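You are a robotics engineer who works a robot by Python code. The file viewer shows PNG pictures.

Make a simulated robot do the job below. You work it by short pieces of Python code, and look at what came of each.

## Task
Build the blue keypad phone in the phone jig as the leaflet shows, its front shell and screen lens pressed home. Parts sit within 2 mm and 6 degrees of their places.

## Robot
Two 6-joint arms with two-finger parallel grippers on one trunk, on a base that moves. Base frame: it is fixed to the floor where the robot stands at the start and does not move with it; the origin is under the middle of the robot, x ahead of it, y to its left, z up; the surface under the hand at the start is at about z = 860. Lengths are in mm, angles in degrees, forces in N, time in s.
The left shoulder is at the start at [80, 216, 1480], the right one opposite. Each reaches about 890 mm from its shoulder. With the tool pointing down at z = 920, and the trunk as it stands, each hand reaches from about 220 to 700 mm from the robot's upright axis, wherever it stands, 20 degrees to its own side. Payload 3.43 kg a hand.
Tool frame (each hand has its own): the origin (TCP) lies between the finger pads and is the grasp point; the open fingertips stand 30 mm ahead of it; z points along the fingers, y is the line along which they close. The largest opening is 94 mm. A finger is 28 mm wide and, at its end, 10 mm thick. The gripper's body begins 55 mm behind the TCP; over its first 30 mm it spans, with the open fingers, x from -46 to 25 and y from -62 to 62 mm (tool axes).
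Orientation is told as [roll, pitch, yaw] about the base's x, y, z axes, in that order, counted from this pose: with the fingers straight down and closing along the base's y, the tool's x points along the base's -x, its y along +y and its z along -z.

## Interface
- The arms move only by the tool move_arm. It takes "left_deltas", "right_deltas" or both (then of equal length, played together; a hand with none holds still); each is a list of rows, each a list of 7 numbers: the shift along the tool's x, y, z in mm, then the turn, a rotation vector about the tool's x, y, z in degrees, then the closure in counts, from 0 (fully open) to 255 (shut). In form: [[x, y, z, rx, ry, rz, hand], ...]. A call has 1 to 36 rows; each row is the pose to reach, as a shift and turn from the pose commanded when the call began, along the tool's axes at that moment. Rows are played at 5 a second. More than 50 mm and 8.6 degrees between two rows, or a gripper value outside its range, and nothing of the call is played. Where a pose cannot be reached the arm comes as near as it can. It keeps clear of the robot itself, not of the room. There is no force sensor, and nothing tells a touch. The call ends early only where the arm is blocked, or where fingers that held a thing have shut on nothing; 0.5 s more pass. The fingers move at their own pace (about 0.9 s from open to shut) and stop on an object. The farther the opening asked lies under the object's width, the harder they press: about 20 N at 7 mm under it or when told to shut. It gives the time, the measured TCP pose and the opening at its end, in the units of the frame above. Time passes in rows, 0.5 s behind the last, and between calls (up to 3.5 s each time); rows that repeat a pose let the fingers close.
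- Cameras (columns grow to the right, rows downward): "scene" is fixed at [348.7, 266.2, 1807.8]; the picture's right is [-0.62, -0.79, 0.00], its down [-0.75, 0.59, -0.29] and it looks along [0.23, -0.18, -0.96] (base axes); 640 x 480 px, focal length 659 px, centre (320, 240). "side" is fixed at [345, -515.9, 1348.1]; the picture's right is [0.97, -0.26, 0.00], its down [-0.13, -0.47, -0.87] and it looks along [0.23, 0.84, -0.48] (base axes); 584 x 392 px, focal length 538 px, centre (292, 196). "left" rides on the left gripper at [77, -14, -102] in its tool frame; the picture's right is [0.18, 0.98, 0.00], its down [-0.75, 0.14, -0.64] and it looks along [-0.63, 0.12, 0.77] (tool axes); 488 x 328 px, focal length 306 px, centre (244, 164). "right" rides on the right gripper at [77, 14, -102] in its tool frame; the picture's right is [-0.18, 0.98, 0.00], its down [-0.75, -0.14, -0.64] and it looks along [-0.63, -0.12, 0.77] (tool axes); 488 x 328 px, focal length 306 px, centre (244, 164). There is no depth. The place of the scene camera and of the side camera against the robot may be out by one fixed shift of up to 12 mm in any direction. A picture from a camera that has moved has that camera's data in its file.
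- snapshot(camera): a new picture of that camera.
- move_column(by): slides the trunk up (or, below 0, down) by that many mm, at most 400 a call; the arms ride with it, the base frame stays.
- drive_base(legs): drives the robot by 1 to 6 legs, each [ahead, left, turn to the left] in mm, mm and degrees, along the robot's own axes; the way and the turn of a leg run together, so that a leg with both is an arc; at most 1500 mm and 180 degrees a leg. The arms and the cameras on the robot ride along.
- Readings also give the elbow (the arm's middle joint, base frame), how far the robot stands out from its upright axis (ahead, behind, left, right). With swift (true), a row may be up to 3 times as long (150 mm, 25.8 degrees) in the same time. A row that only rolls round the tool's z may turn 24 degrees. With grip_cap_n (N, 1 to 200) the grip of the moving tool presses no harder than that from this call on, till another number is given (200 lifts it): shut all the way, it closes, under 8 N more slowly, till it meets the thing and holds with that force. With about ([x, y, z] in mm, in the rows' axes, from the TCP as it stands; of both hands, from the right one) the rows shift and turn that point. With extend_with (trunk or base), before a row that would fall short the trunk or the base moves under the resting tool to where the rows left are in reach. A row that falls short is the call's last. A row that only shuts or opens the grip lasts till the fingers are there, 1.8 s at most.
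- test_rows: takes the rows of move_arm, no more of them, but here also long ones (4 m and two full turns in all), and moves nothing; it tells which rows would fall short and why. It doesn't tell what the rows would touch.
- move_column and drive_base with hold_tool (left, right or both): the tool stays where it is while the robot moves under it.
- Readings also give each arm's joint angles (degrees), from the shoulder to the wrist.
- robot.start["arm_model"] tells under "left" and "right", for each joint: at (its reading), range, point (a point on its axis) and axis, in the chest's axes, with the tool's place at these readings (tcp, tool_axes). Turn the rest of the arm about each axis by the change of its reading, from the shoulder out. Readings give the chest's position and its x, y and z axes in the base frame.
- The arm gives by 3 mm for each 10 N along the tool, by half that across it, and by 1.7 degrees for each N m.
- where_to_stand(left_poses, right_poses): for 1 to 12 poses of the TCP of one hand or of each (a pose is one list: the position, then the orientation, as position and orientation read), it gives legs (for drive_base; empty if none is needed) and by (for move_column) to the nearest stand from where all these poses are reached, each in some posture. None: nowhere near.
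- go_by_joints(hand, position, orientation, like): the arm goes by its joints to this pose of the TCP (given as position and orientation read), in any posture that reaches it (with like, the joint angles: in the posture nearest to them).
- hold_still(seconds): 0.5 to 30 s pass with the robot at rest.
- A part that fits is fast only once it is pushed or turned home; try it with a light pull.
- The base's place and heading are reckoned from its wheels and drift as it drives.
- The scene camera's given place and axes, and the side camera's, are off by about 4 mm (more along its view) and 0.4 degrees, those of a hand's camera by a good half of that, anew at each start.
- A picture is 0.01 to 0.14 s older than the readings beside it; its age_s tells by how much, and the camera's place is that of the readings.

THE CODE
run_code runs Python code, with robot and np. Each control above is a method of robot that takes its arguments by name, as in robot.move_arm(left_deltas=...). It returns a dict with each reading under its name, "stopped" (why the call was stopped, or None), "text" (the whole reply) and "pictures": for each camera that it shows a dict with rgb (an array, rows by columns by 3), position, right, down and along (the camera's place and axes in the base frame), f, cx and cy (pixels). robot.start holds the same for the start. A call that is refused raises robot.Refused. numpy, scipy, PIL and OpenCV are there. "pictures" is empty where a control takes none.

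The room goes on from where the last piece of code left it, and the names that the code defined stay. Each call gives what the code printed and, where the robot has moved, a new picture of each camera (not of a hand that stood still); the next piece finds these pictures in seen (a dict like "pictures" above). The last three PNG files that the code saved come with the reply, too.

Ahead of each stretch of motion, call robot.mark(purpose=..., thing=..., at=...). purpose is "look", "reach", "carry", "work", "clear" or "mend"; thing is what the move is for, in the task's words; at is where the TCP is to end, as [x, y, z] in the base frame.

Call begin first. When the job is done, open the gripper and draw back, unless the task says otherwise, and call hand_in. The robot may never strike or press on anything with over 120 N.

Request:
begin()

```text
The code runs in /workdir/runs/start0.
t: 0.0
left_position: [442.3, 427.9, 999.7]
left_orientation: [0.0, 0.0, -0.1]
left_opening: 94.2
left_joint angles: [30.4, 11.5, 0.0, 98.4, 0.0, -109.9, -30.4]
left_elbow: [173.5, 271.3, 1135.6]
right_position: [560.7, -19.1, 1080.0]
right_orientation: [0.0, -0.1, 0.0]
right_opening: 93.8
right_joint angles: [-22.3, 30.5, 0.0, 84.2, 0.0, -114.7, 22.3]
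right_elbow: [278.1, -132.3, 1189.4]
trunk travel left (down, up): [-811.0, 29.0]
robot x, y, heading: [-1.7, 3.0, 0.4]
stands out: [612.0, 332.0, 490.0, 307.0]
chest position: [0.5, 0.8, 1479.8]
chest axes: [[1.0, 0.0, -0.0002], [0.0, 1.0, -0.0001], [0.0002, 0.0001, 1.0]]
at 0 s; pictures: scene, right, left, side
```

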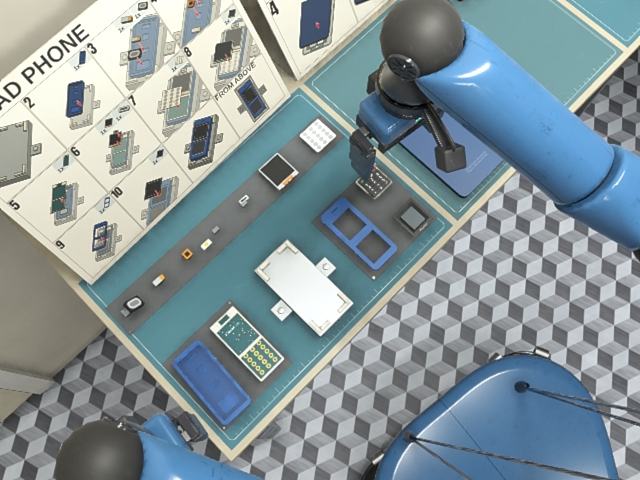

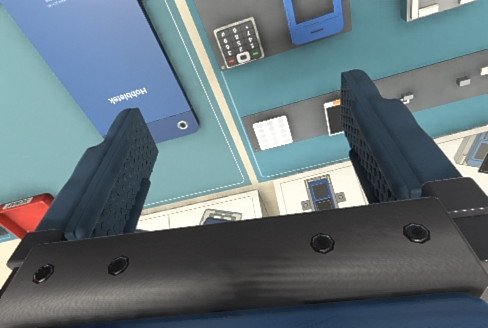

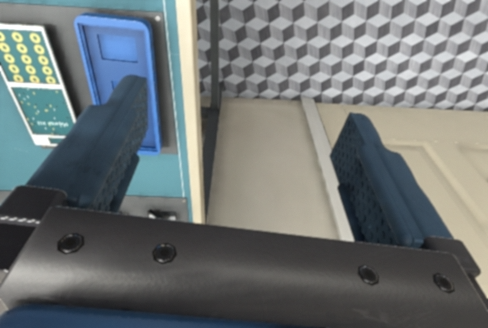

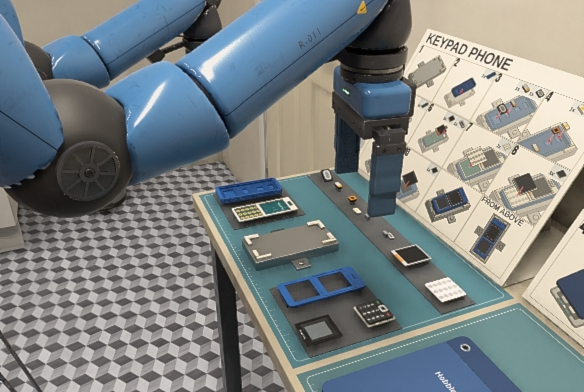

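```python
from PIL import Image
import cv2, json
S=robot.start
print(S.keys())
for k,v in S['pictures'].items():
    print(k,{a:(b if a!='rgb' else b.shape) for a,b in v.items()})
def crop(p,box,s,name):
    im=Image.fromarray(p['rgb'] if isinstance(p,dict) else p).crop(box)
    im=im.resize((int(im.width*s),int(im.height*s)),Image.LANCZOS); im.save(name)
crop(S['pictures']['scene'],(0,0,320,290),4,'a.png')
crop(S['pictures']['side'],(380,20,584,290),5,'b.png')
crop(S['pictures']['scene'],(90,90,450,460),3.5,'c.png')
print(S['arm_model'])
```

```text
dict_keys(['stopped', 'text', 't', 'left_position', 'left_orientation', 'left_opening', 'left_joint angles', 'left_elbow', 'right_position', 'right_orientation', 'right_opening', 'right_joint angles', 'right_elbow', 'trunk travel left (down, up)', 'robot x, y, heading', 'stands out', 'chest position', 'chest axes', 'pictures', 'arm_model'])
scene {'position': array([ 348.7,  266.2, 1807.8]), 'right': array([-0.6165, -0.7874,  0.    ]), 'down': array([-0.7539,  0.5903, -0.2882]), 'along': array([ 0.2269, -0.1777, -0.9576]), 'f': 659.4, 'cx': 320.0, 'cy': 240.0, 'age_s': 0.068, 'rgb': (480, 640, 3)}
right {'position': array([ 485.6,   -4.2, 1182.5]), 'right': array([ 1.829e-01,  9.831e-01, -6.000e-04]), 'down': array([ 0.7541, -0.1399,  0.6417]), 'along': array([ 0.6308, -0.1179, -0.767 ]), 'f': 306.2, 'cx': 244.0, 'cy': 164.0, 'age_s': 0.032, 'rgb': (328, 488, 3)}
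left {'position': array([ 365.4,  413.4, 1101. ]), 'right': array([-1.854e-01,  9.827e-01,  2.000e-04]), 'down': array([0.7536, 0.1421, 0.6419]), 'along': array([ 0.6307,  0.1191, -0.7668]), 'f': 306.2, 'cx': 244.0, 'cy': 164.0, 'age_s': 0.038, 'rgb': (328, 488, 3)}
side {'position': array([ 345. , -515.9, 1348.1]), 'right': array([ 0.9658, -0.2593,  0.    ]), 'down': array([-0.1257, -0.4682, -0.8747]), 'along': array([ 0.2268,  0.8447, -0.4847]), 'f': 538.5, 'cx': 292.0, 'cy': 196.0, 'age_s': 0.101, 'rgb': (392, 584, 3)}
{'left': {'at': [30.41, 11.49, 0.0, 98.38, 0.0, -109.87, -30.41], 'range': [[-107.0, 107.0], [-66.0, 124.0], [0.0, 0.0], [2.0, 147.0], [-164.0, 164.0], [-115.0, 115.0], [-172.0, 172.0]], 'point': [[79.6, 215.5, 102.1], [79.7, 215.5, 0.2], [98.4, 226.5, -106.3], [173.3, 270.4, -347.5], [266.6, 325.2, -347.8], [441.7, 427.9, -274.3], [441.7, 428.0, -344.3]], 'axis': [[-0.0002, -0.0001, 1.0], [0.5061, -0.8625, 0.0], [0.0, 0.0, 0.0], [0.5061, -0.8625, 0.0], [-0.811, -0.476, -0.3401], [0.5061, -0.8625, 0.0], [-0.0002, -0.0001, 1.0]], 'slides': [False, False, False, False, False, False, False], 'tcp': [441.7, 428.0, -479.3], 'tool_axes': [[-1.0, 0.0, -0.0002], [0.0, 1.0, 0.0001], [0.0002, 0.0001, -1.0]]}, 'right': {'at': [-22.3, 30.54, 0.0, 84.18, 0.0, -114.72, 22.3], 'range': [[-107.0, 107.0], [-66.0, 124.0], [0.0, 0.0], [2.0, 147.0], [-164.0, 164.0], [-115.0, 115.0], [-172.0, 172.0]], 'point': [[79.6, -215.8, 102.1], [79.7, -215.8, 0.2], [130.8, -194.8, -93.4], [279.6, -133.8, -293.1], [379.3, -92.9, -284.2], [560.8, -18.4, -193.8], [560.8, -18.4, -263.8]], 'axis': [[0.0002, 0.0001, -1.0], [0.3794, -0.9252, 0.0], [0.0, 0.0, 0.0], [0.3794, -0.9252, 0.0], [0.8403, 0.3446, 0.4185], [0.3794, -0.9252, 0.0001], [0.0004, 0.0001, -1.0]], 'slides': [False, False, False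, False, False, False, False], 'tcp': [560.9, -18.4, -398.8], 'tool_axes': [[-1.0, 0.0, -0.0004], [0.0, 1.0, 0.0001], [0.0004, 0.0001, -1.0]]}}
at 0 s; pictures: a.png, b.png, c.png
```

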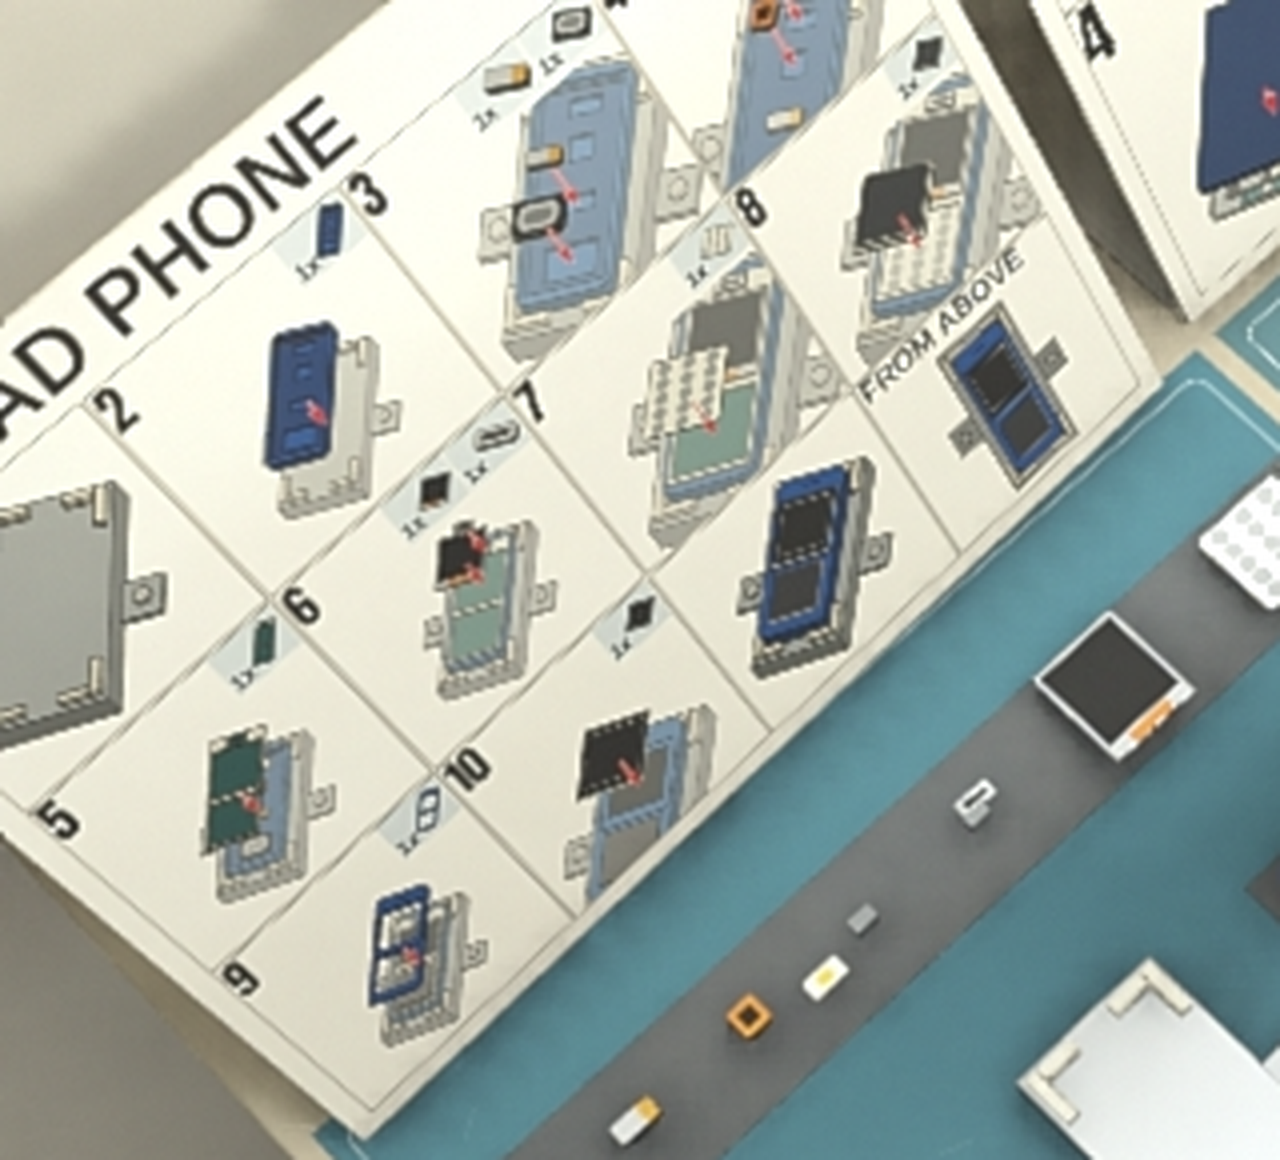

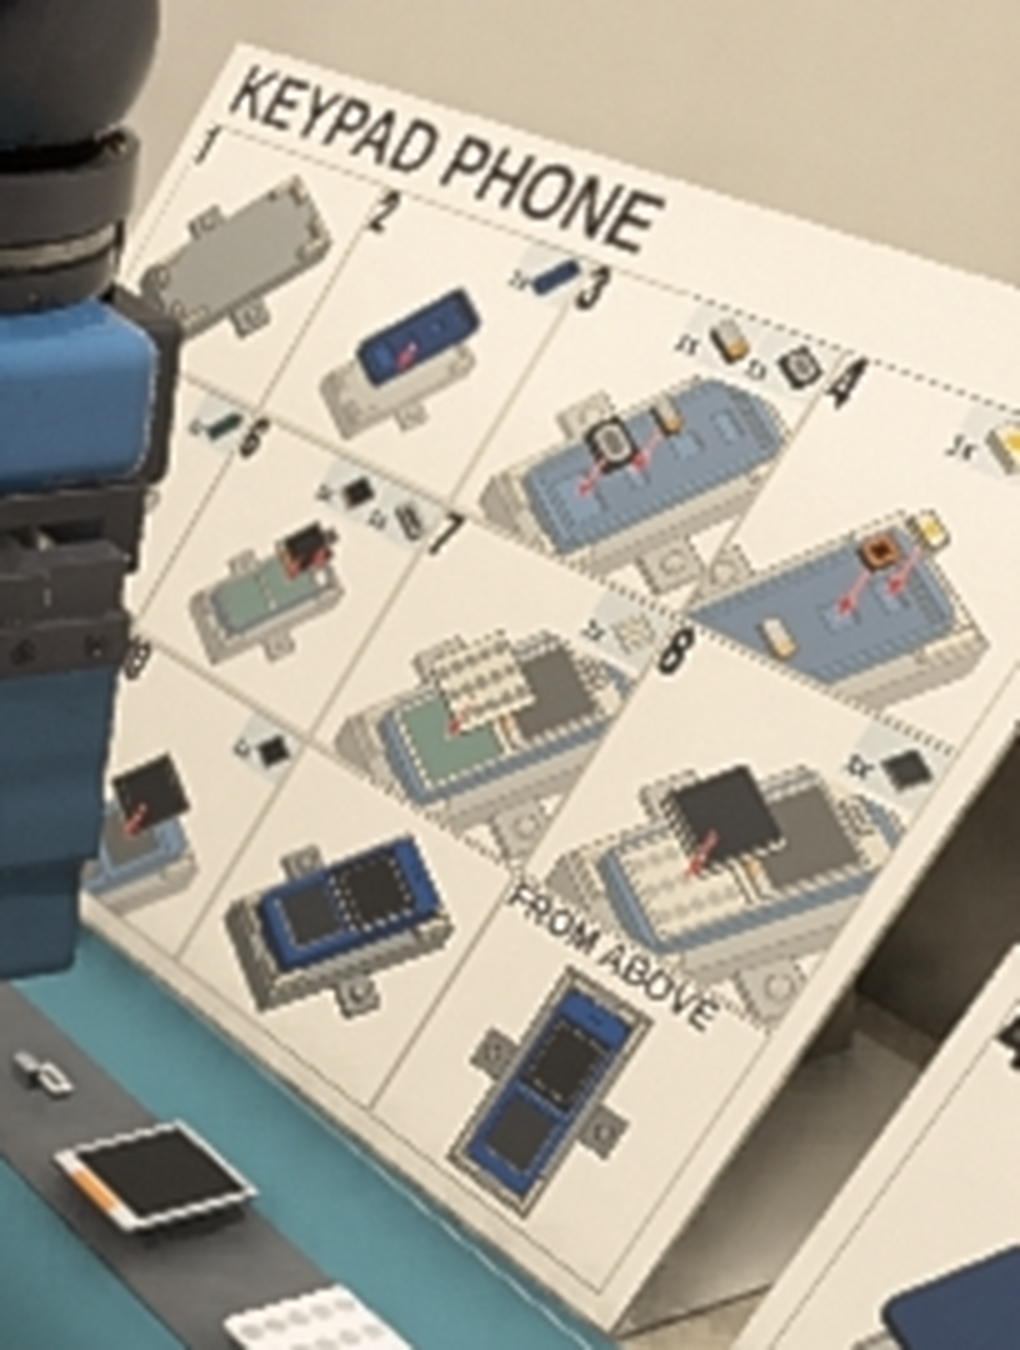

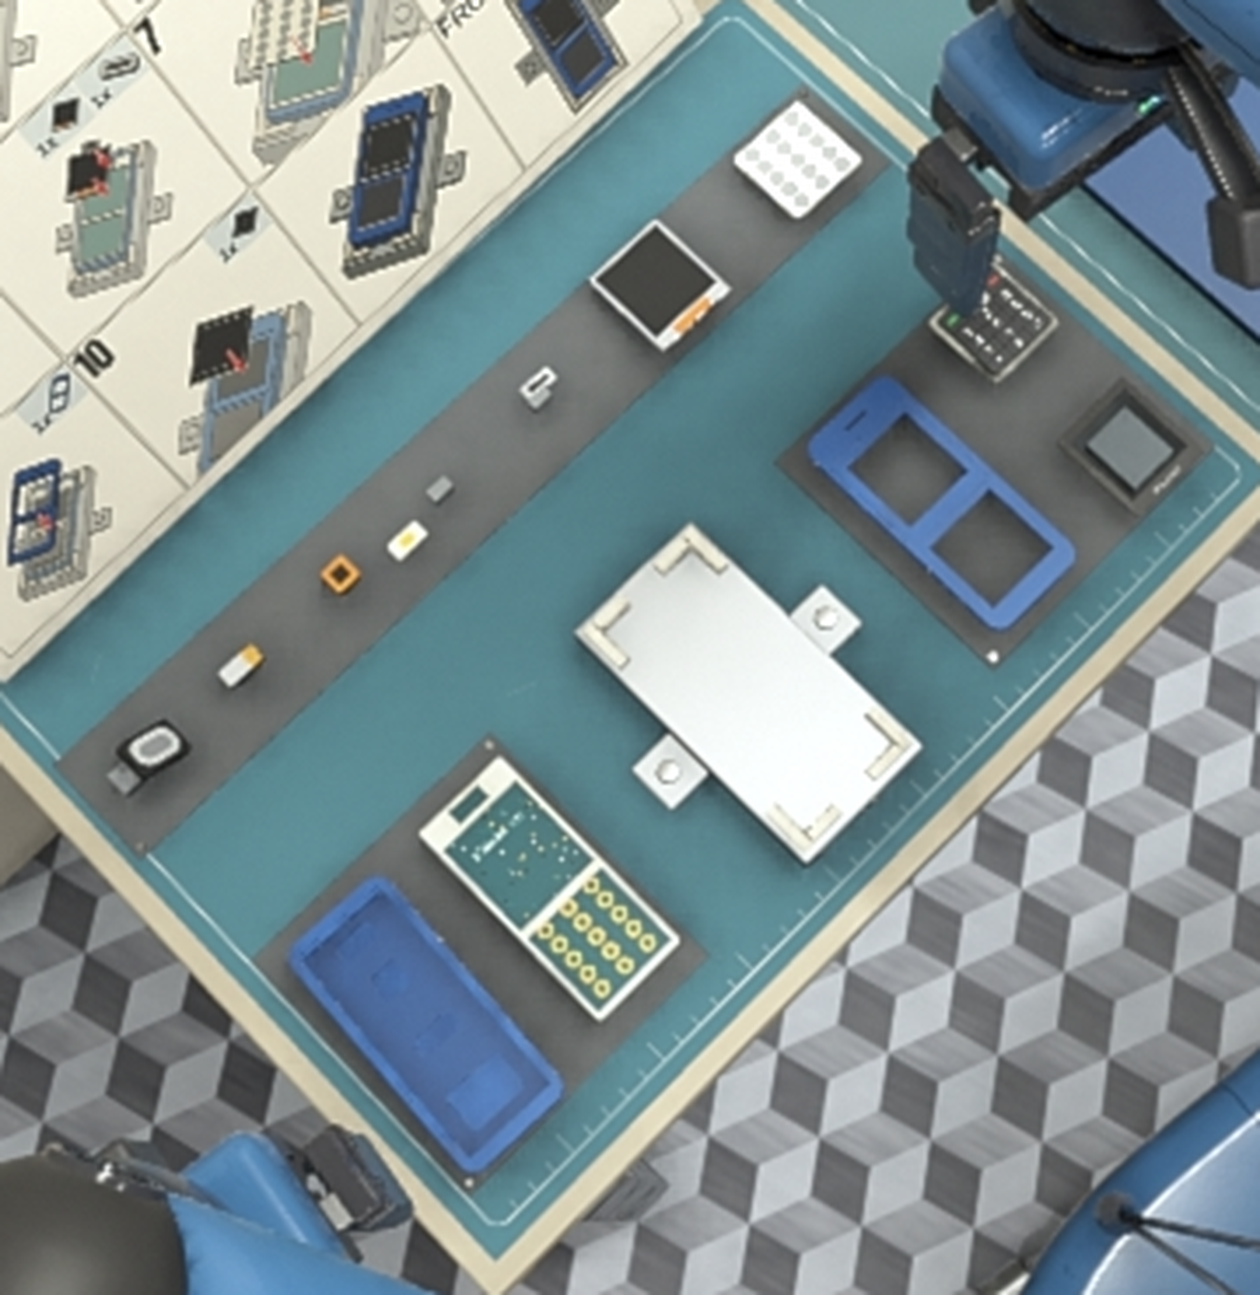

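```python
def snap(cam,n=1):
    ps=[robot.snapshot(camera=cam)['pictures'][cam] for _ in range(n)]
    p=dict(ps[-1]); p['rgb']=np.clip(np.mean([q['rgb'].astype(float) for q in ps],0)+.5,0,255).astype(np.uint8)
    return p
r=robot.snapshot(camera='scene'); print(r['text'])
P0={c:snap(c,4) for c in ['scene','side','left','right']}
def proj(p,X):
    X=np.asarray(X,float); d=X-p['position']
    z=d@p['along']
    return np.stack([p['cx']+p['f']*(d@p['right'])/z, p['cy']+p['f']*(d@p['down'])/z],-1)
def ray(p,u,v):
    d=p['along']+p['right']*(u-p['cx'])/p['f']+p['down']*(v-p['cy'])/p['f']
    return d/np.linalg.norm(d)
def onz(p,u,v,z):
    d=ray(p,u,v); return p['position']+d*(z-p['position'][2])/d[2]
def tri(obs):
    A=np.zeros((3,3));b=np.zeros(3)
    for p,u,v in obs:
        d=ray(p,u,v);M=np.eye(3)-np.outer(d,d);A+=M;b+=M@p['position']
    X=np.linalg.solve(A,b)
    return X,[np.round(proj(p,X)-[u,v],1) for p,u,v in obs]
def warp(p,O,U,V,w,h):
    a,b=np.meshgrid(np.arange(w)+.5,np.arange(h)+.5)
    X=O+a[...,None]*U+b[...,None]*V
    uv=proj(p,X)-.5
    return cv2.remap(p['rgb'],uv[...,0].astype(np.float32),uv[...,1].astype(np.float32),cv2.INTER_CUBIC)
def top(p,x0,x1,y0,y1,z,s,name=None,grid=10):
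    # up = +x, left = +y
    w=int((y1-y0)*s);h=int((x1-x0)*s)
    im=warp(p,np.array([x1,y1,z],float),np.array([0,-1/s,0]),np.array([-1/s,0,0]),w,h).copy()
    if grid:
        for x in range(int(np.ceil(x0/grid)*grid),int(x1)+1,grid):
            r_=int((x1-x)*s); cv2.line(im,(0,r_),(8,r_),(255,0,0),1); cv2.putText(im,str(x),(10,r_+4),0,.35,(255,0,0),1)
            for y in range(int(np.ceil(y0/grid)*grid),int(y1)+1,grid):
                cv2.circle(im,(int((y1-y)*s),r_),1,(255,0,0),-1)
        for y in range(int(np.ceil(y0/grid)*grid),int(y1)+1,grid):
            c_=int((y1-y)*s); cv2.line(im,(c_,0),(c_,8),(255,0,0),1); cv2.putText(im,str(y),(c_-10,20),0,.35,(255,0,0),1)
    if name: Image.fromarray(im).save(name)
    return im
top(P0['scene'],380,740,-60,440,860,2.8,'a.png',20)
crop(P0['side'],(190,150,500,370),4.5,'b.png')
crop(P0['right'],(180,0,488,220),4.5,'c.png')
print(robot.snapshot(camera='scene')['text'])
```

```text
taken
taken
at 0 s; pictures: a.png, b.png, c.png
```

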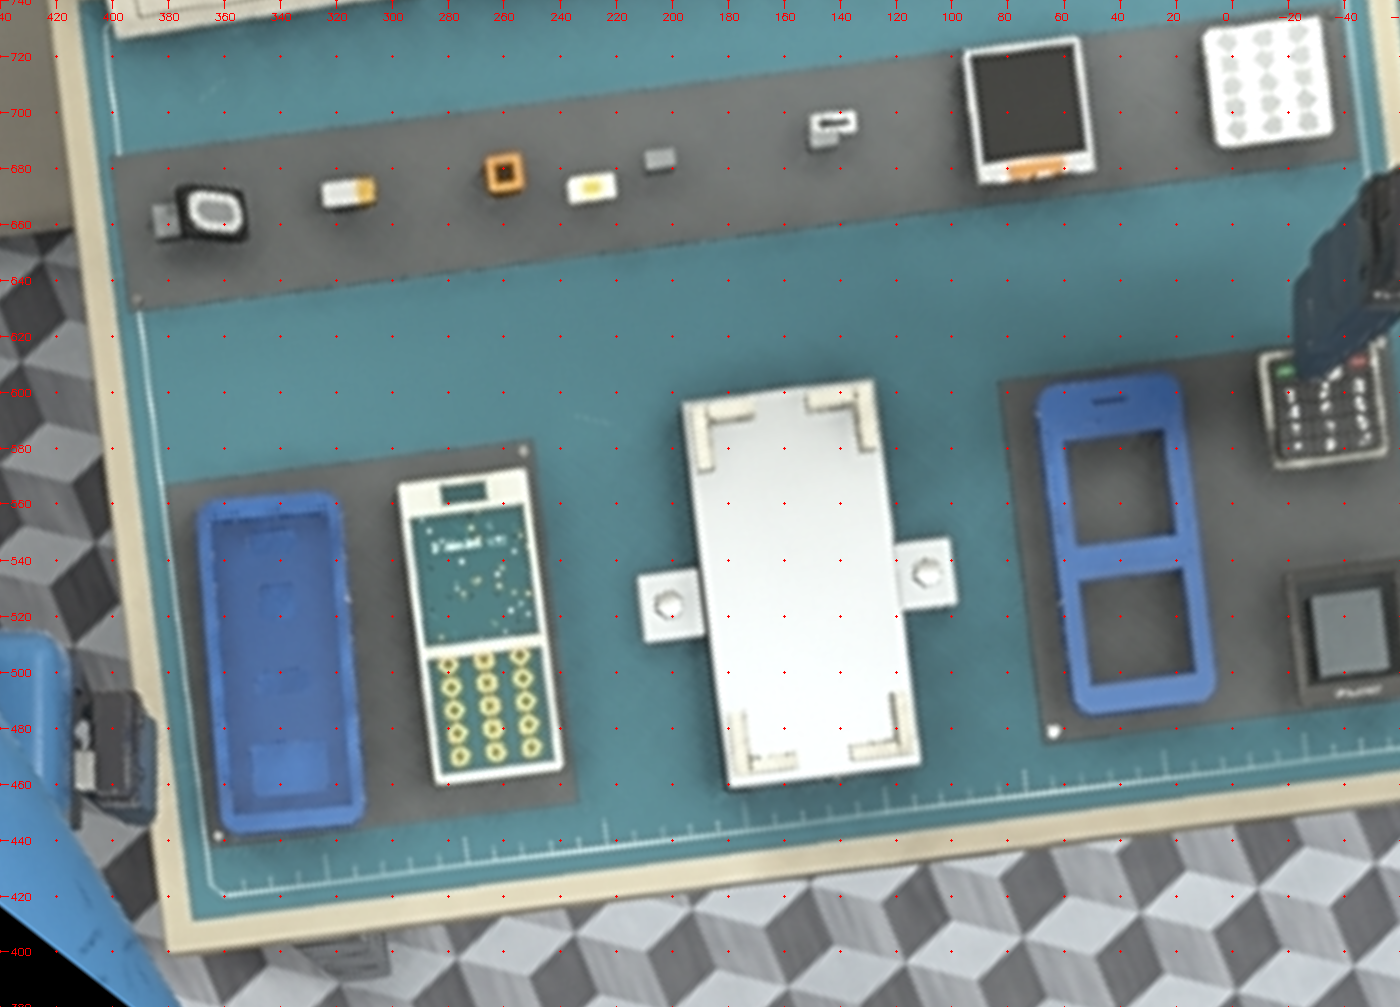

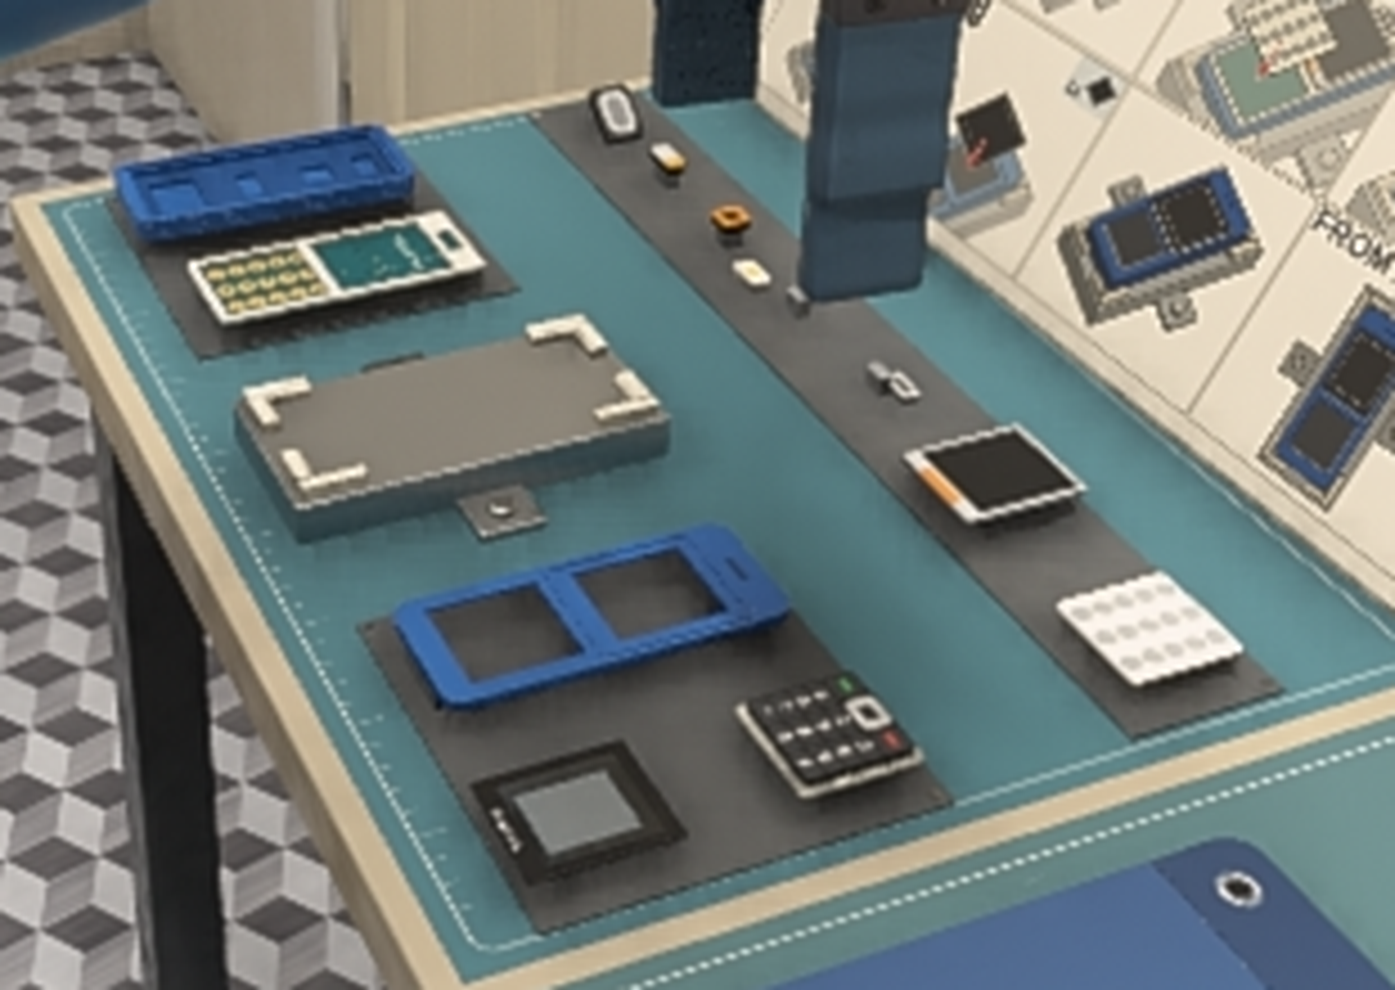

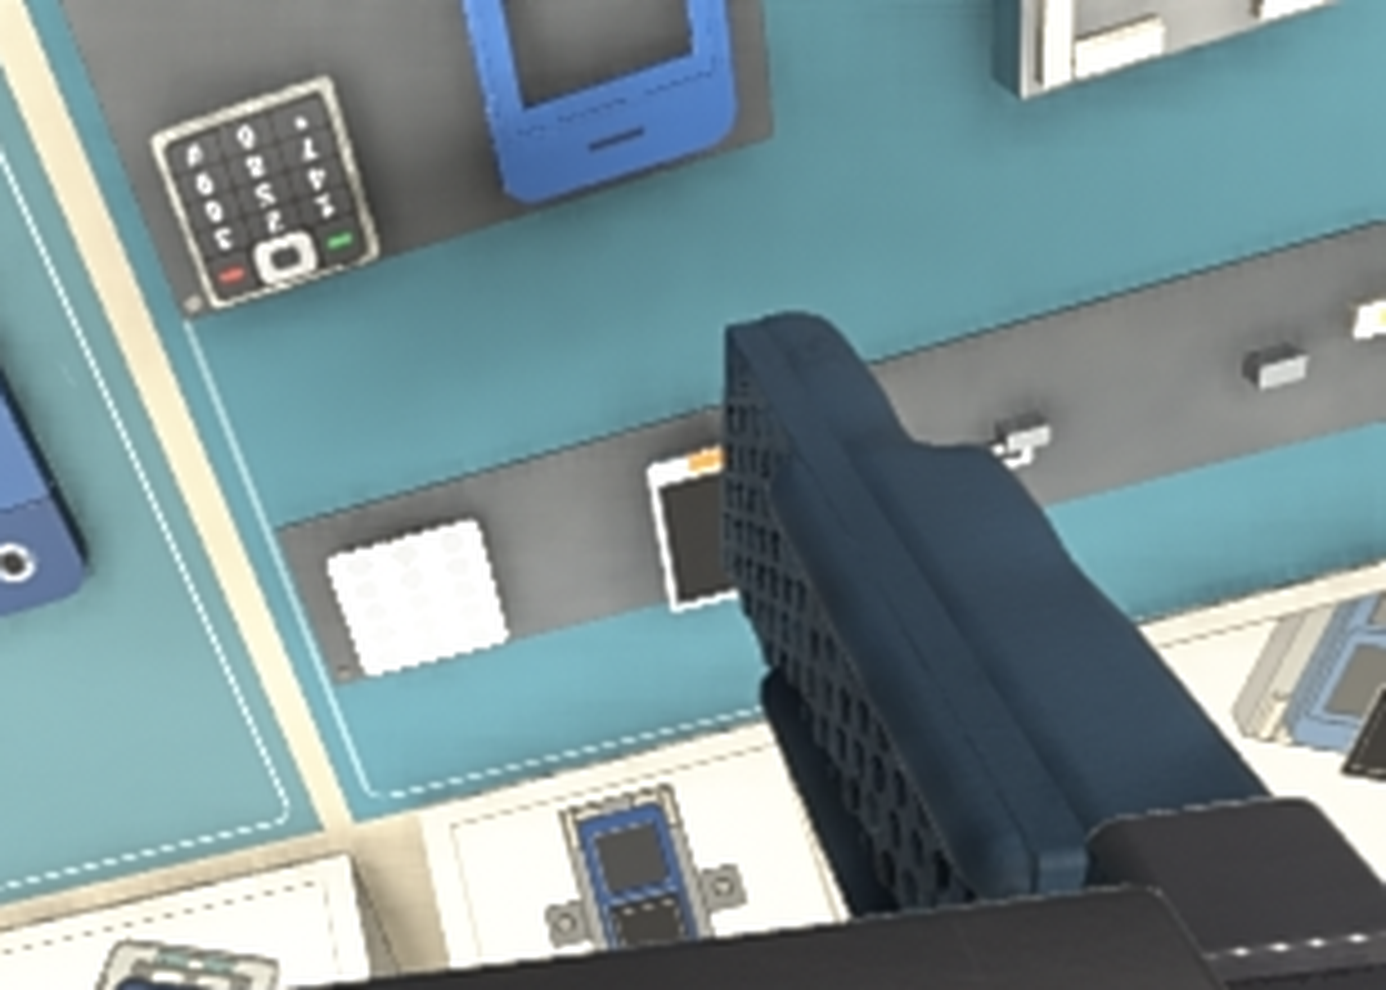

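```python
sc,sd=P0['scene'],P0['side']
# leaflet corners/grid crossings
pts=[((1160/4,385/4),(380+615/5,20+1340/5)),((958/4,551/4),(380+372/5,20+1108/5)),((340/4,182/4),(380+594/5,20+262/5)),((85/4,405/4),(380+385/5,20+188/5)),((648/4,578/4),(380+318/5,20+745/5)),((505/4,390/4),(380+450/5,20+505/5))]
Xs=[]
for a,b in pts:
    X,e=tri([(sc,*a),(sd,*b)]);print(X.round(1),e);Xs.append(X)
Xs=np.array(Xs);c=Xs.mean(0);n=np.linalg.svd(Xs-c)[2][2];n=n*np.sign(n[2]);print(n)
U=np.cross([0,0,1],n);U/=np.linalg.norm(U);V=np.cross(U,n);print(U,V)
if U[1]>0:U=-U
if V[2]>0:V=-V
LO=Xs[0]-U*450-V*340
Image.fromarray(warp(sc,LO,U/3.2,V/3.2,1470,1120)).save('a.png')
Image.fromarray(warp(sd,LO,U/3.2,V/3.2,1470,1120)).save('b.png')
crop(P0['left'],(0,0,240,240),5,'c.png')
LU,LV=U,V
```

```text
[786.2 -16.5 870.8] [array([0.3, 0.9]), array([ 1.1, -0.4])]
[771.3  91.4 881.8] [array([0.5, 1.5]), array([ 1.5, -0.5])]
[ 881.7  210.3 1107.7] [array([0.8, 2.7]), array([ 1.9, -1.1])]
[ 865.1  309.8 1107. ] [array([0.8, 2.2]), array([ 1.5, -0.8])]
[798.9 197.  953.2] [array([0.3, 0.8]), array([ 0.7, -0.3])]
[ 839.7  203.3 1032.6] [array([0.8, 2.3]), array([ 1.8, -0.9])]
[-0.86216933 -0.14088263  0.48663757]
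[ 0.16126601 -0.98691097  0.        ] [-0.48026796 -0.0784781  -0.87360396]
at 0 s; pictures: a.png, b.png, c.png
```

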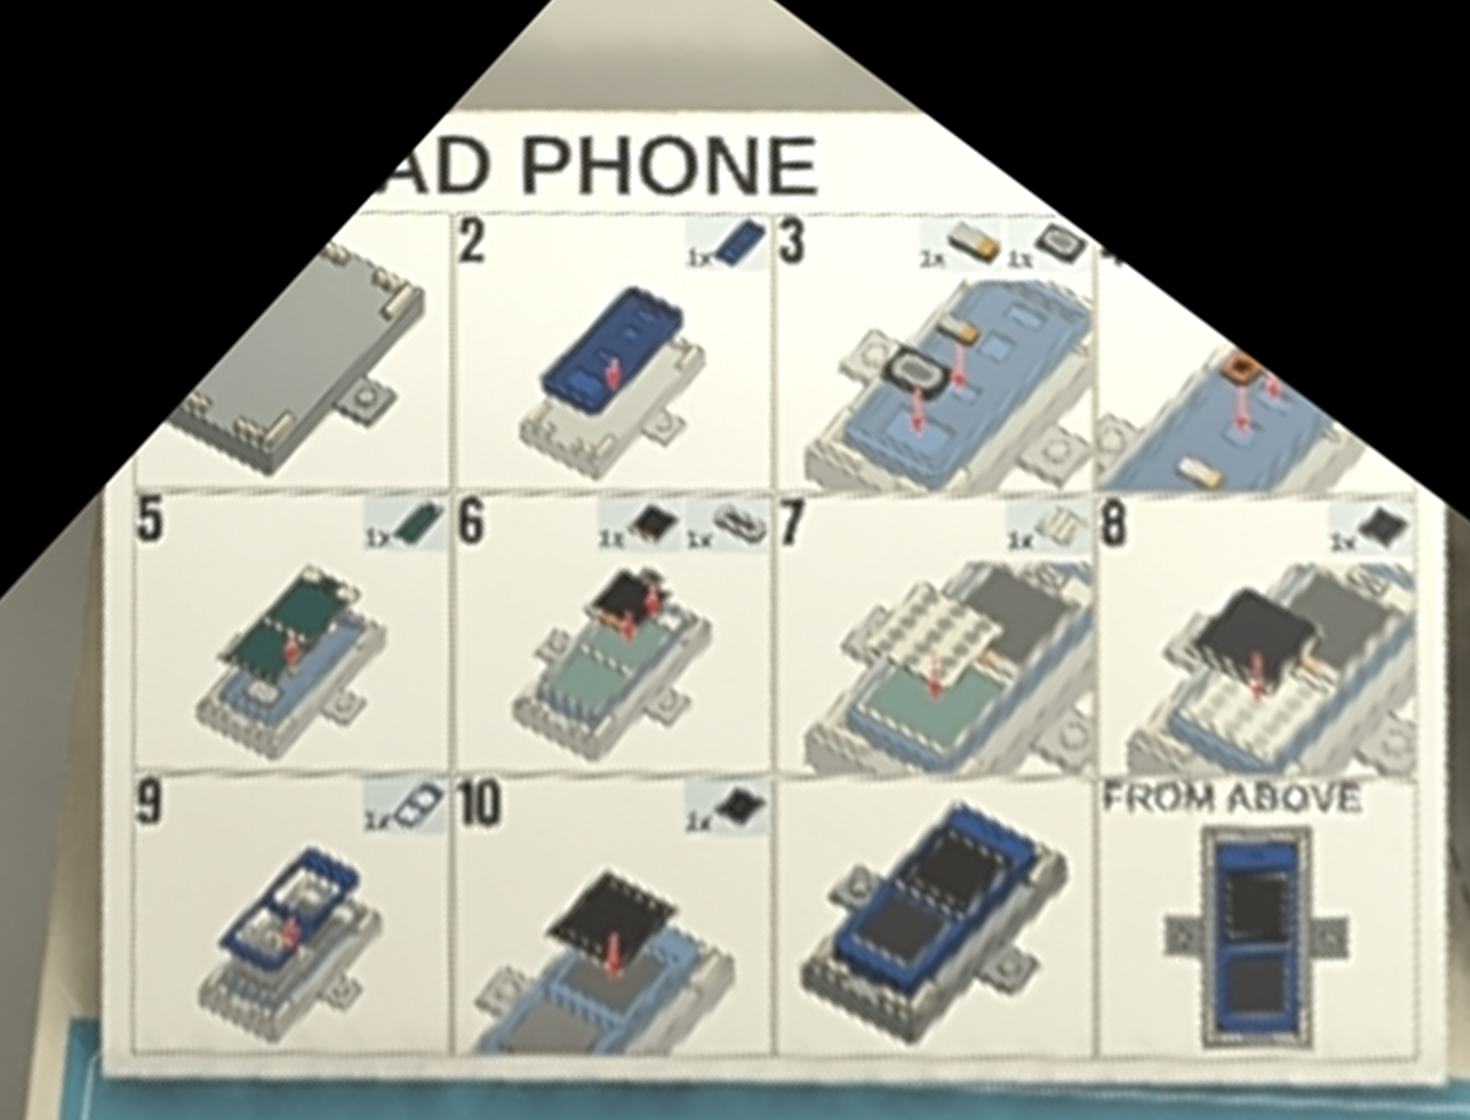

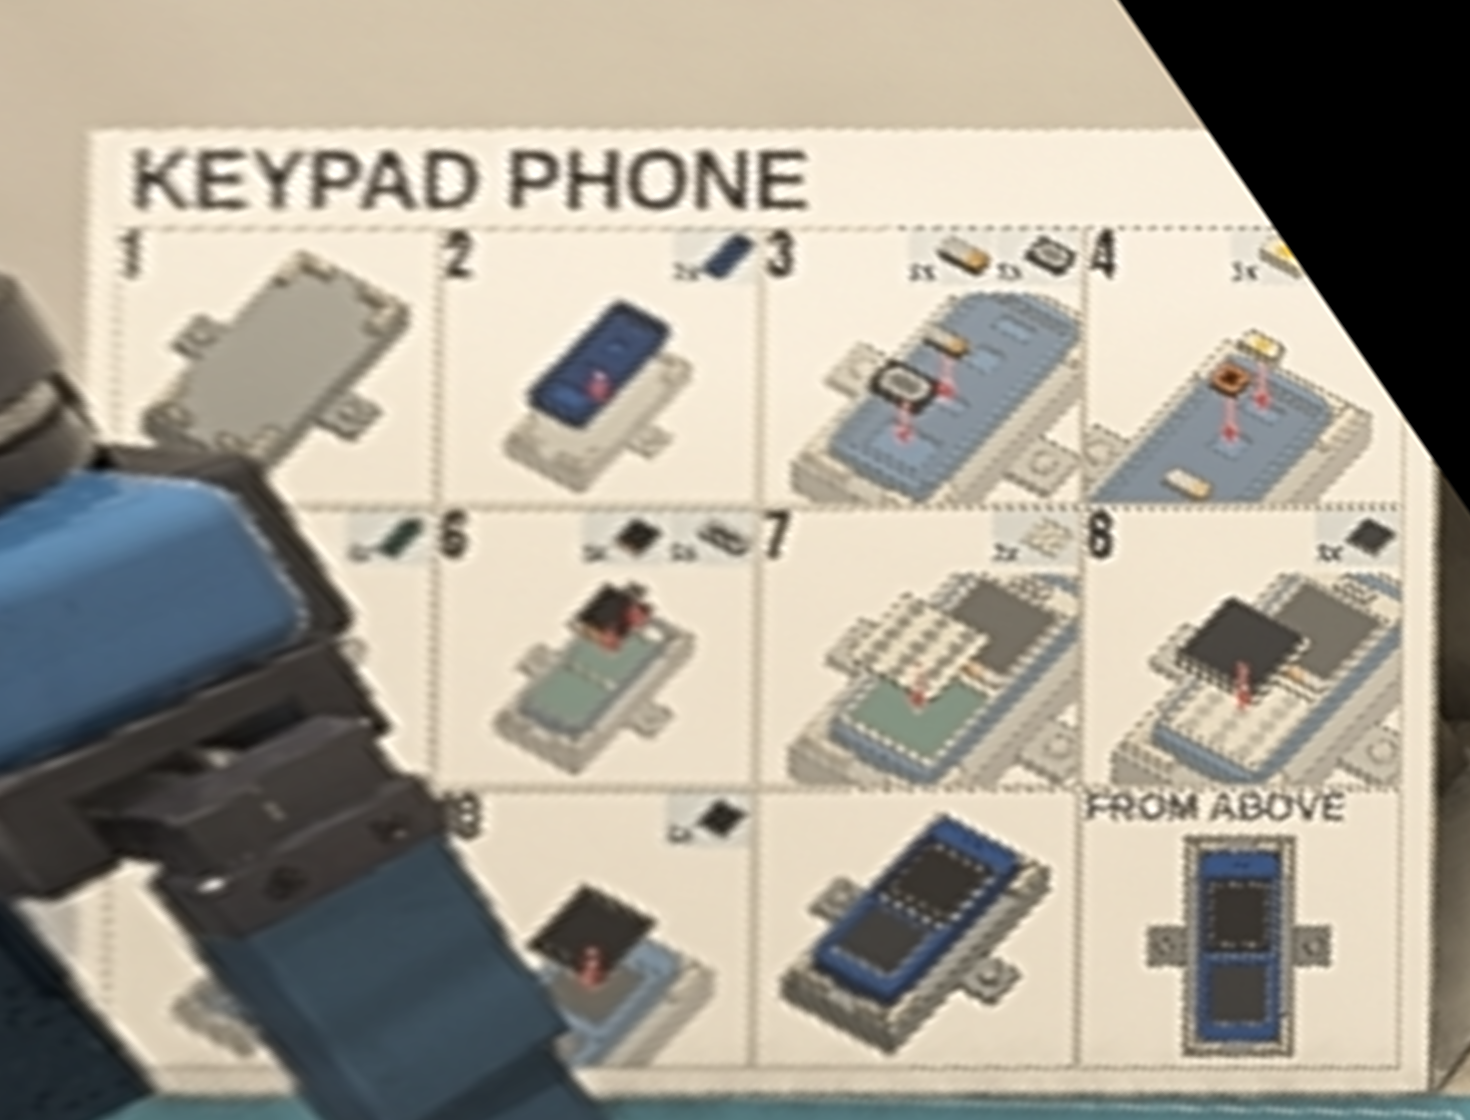

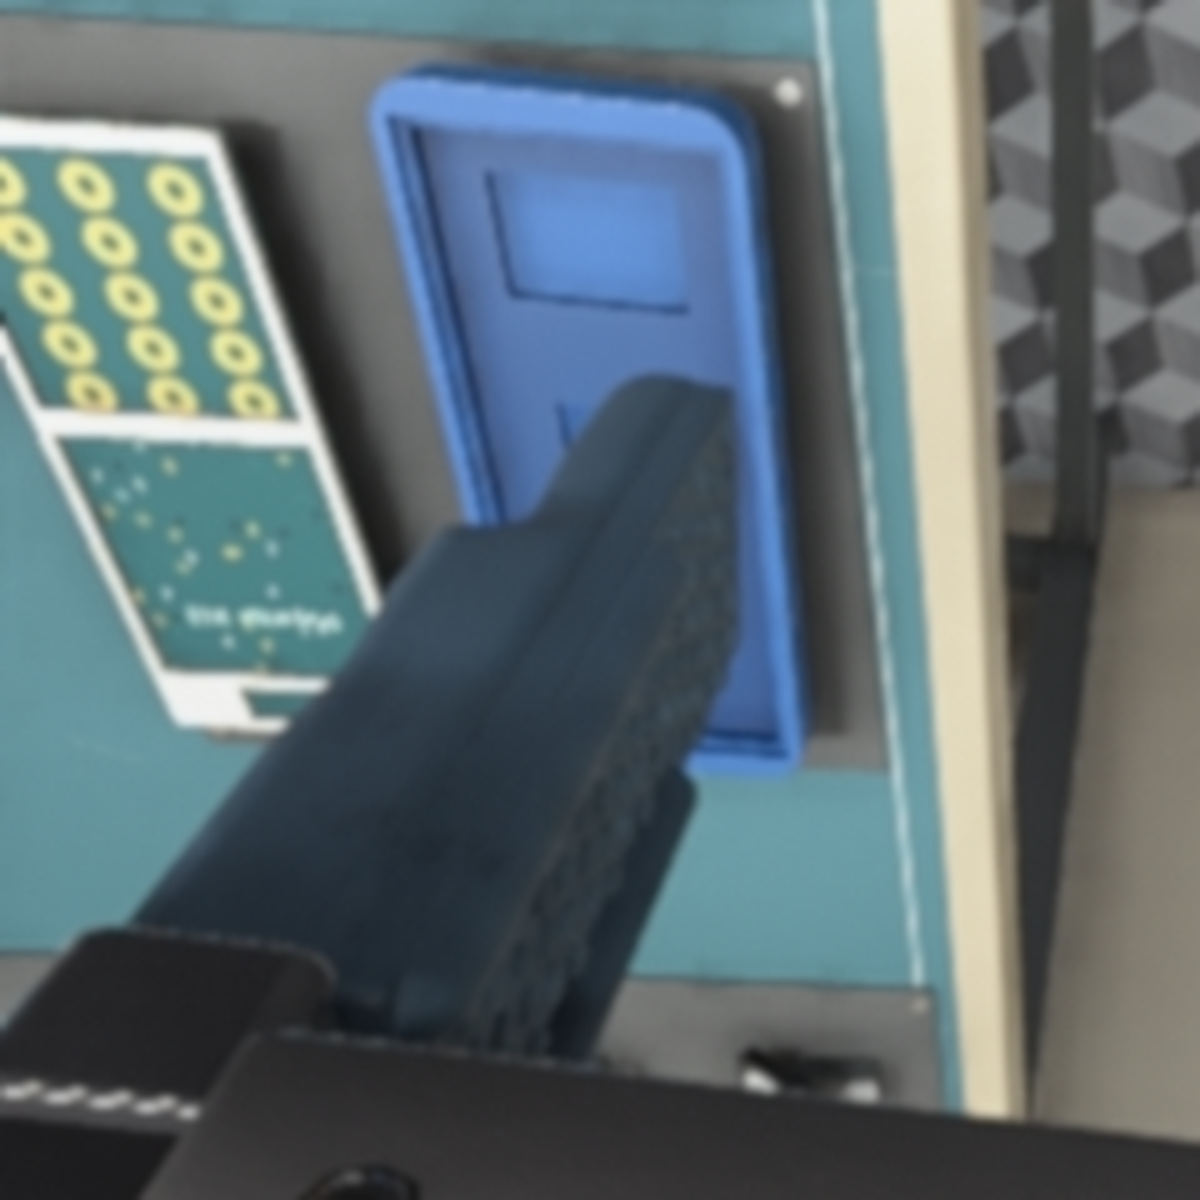

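```python
top(sc,-300,1000,-500,1100,0,0.8,'a.png',100)
top(sc,-100,500,-400,500,200,1.3,'b.png',50)
im1=top(sd,-100,1200,200,1700,0,0.5,None,100); im2=top(P0['left'],-100,1200,200,1700,0,0.5,None,100)
Image.fromarray(np.hstack([im1,im2])).save('c.png')
poses=[[503,340,892,0,0,5],[530,155,910,0,0,7],[664,364,892,0,0,97],[672,316,892,0,0,97],[696,142,892,0,0,97],[712,-13,892,0,0,7],[515,-40,892,0,0,7],[515,-40,980,0,0,7],[500,155,990,0,0,97]]
print(robot.where_to_stand(right_poses=poses))
print(robot.where_to_stand(left_poses=poses))
```

```text
{'stopped': None, 'text': 'legs: [[75.0, 300.0, 0.0], [0.0, 0.0, 30.0]]\nby: 0.0', 'legs': [[75.0, 300.0, 0.0], [0.0, 0.0, 30.0]], 'by': 0.0, 'pictures': {}}
{'stopped': None, 'text': 'legs: [[225.0, -75.0, 0.0]]\nby: 0.0', 'legs': [[225.0, -75.0, 0.0]], 'by': 0.0, 'pictures': {}}
at 0 s; pictures: scene, side, a.png, b.png, c.png
```

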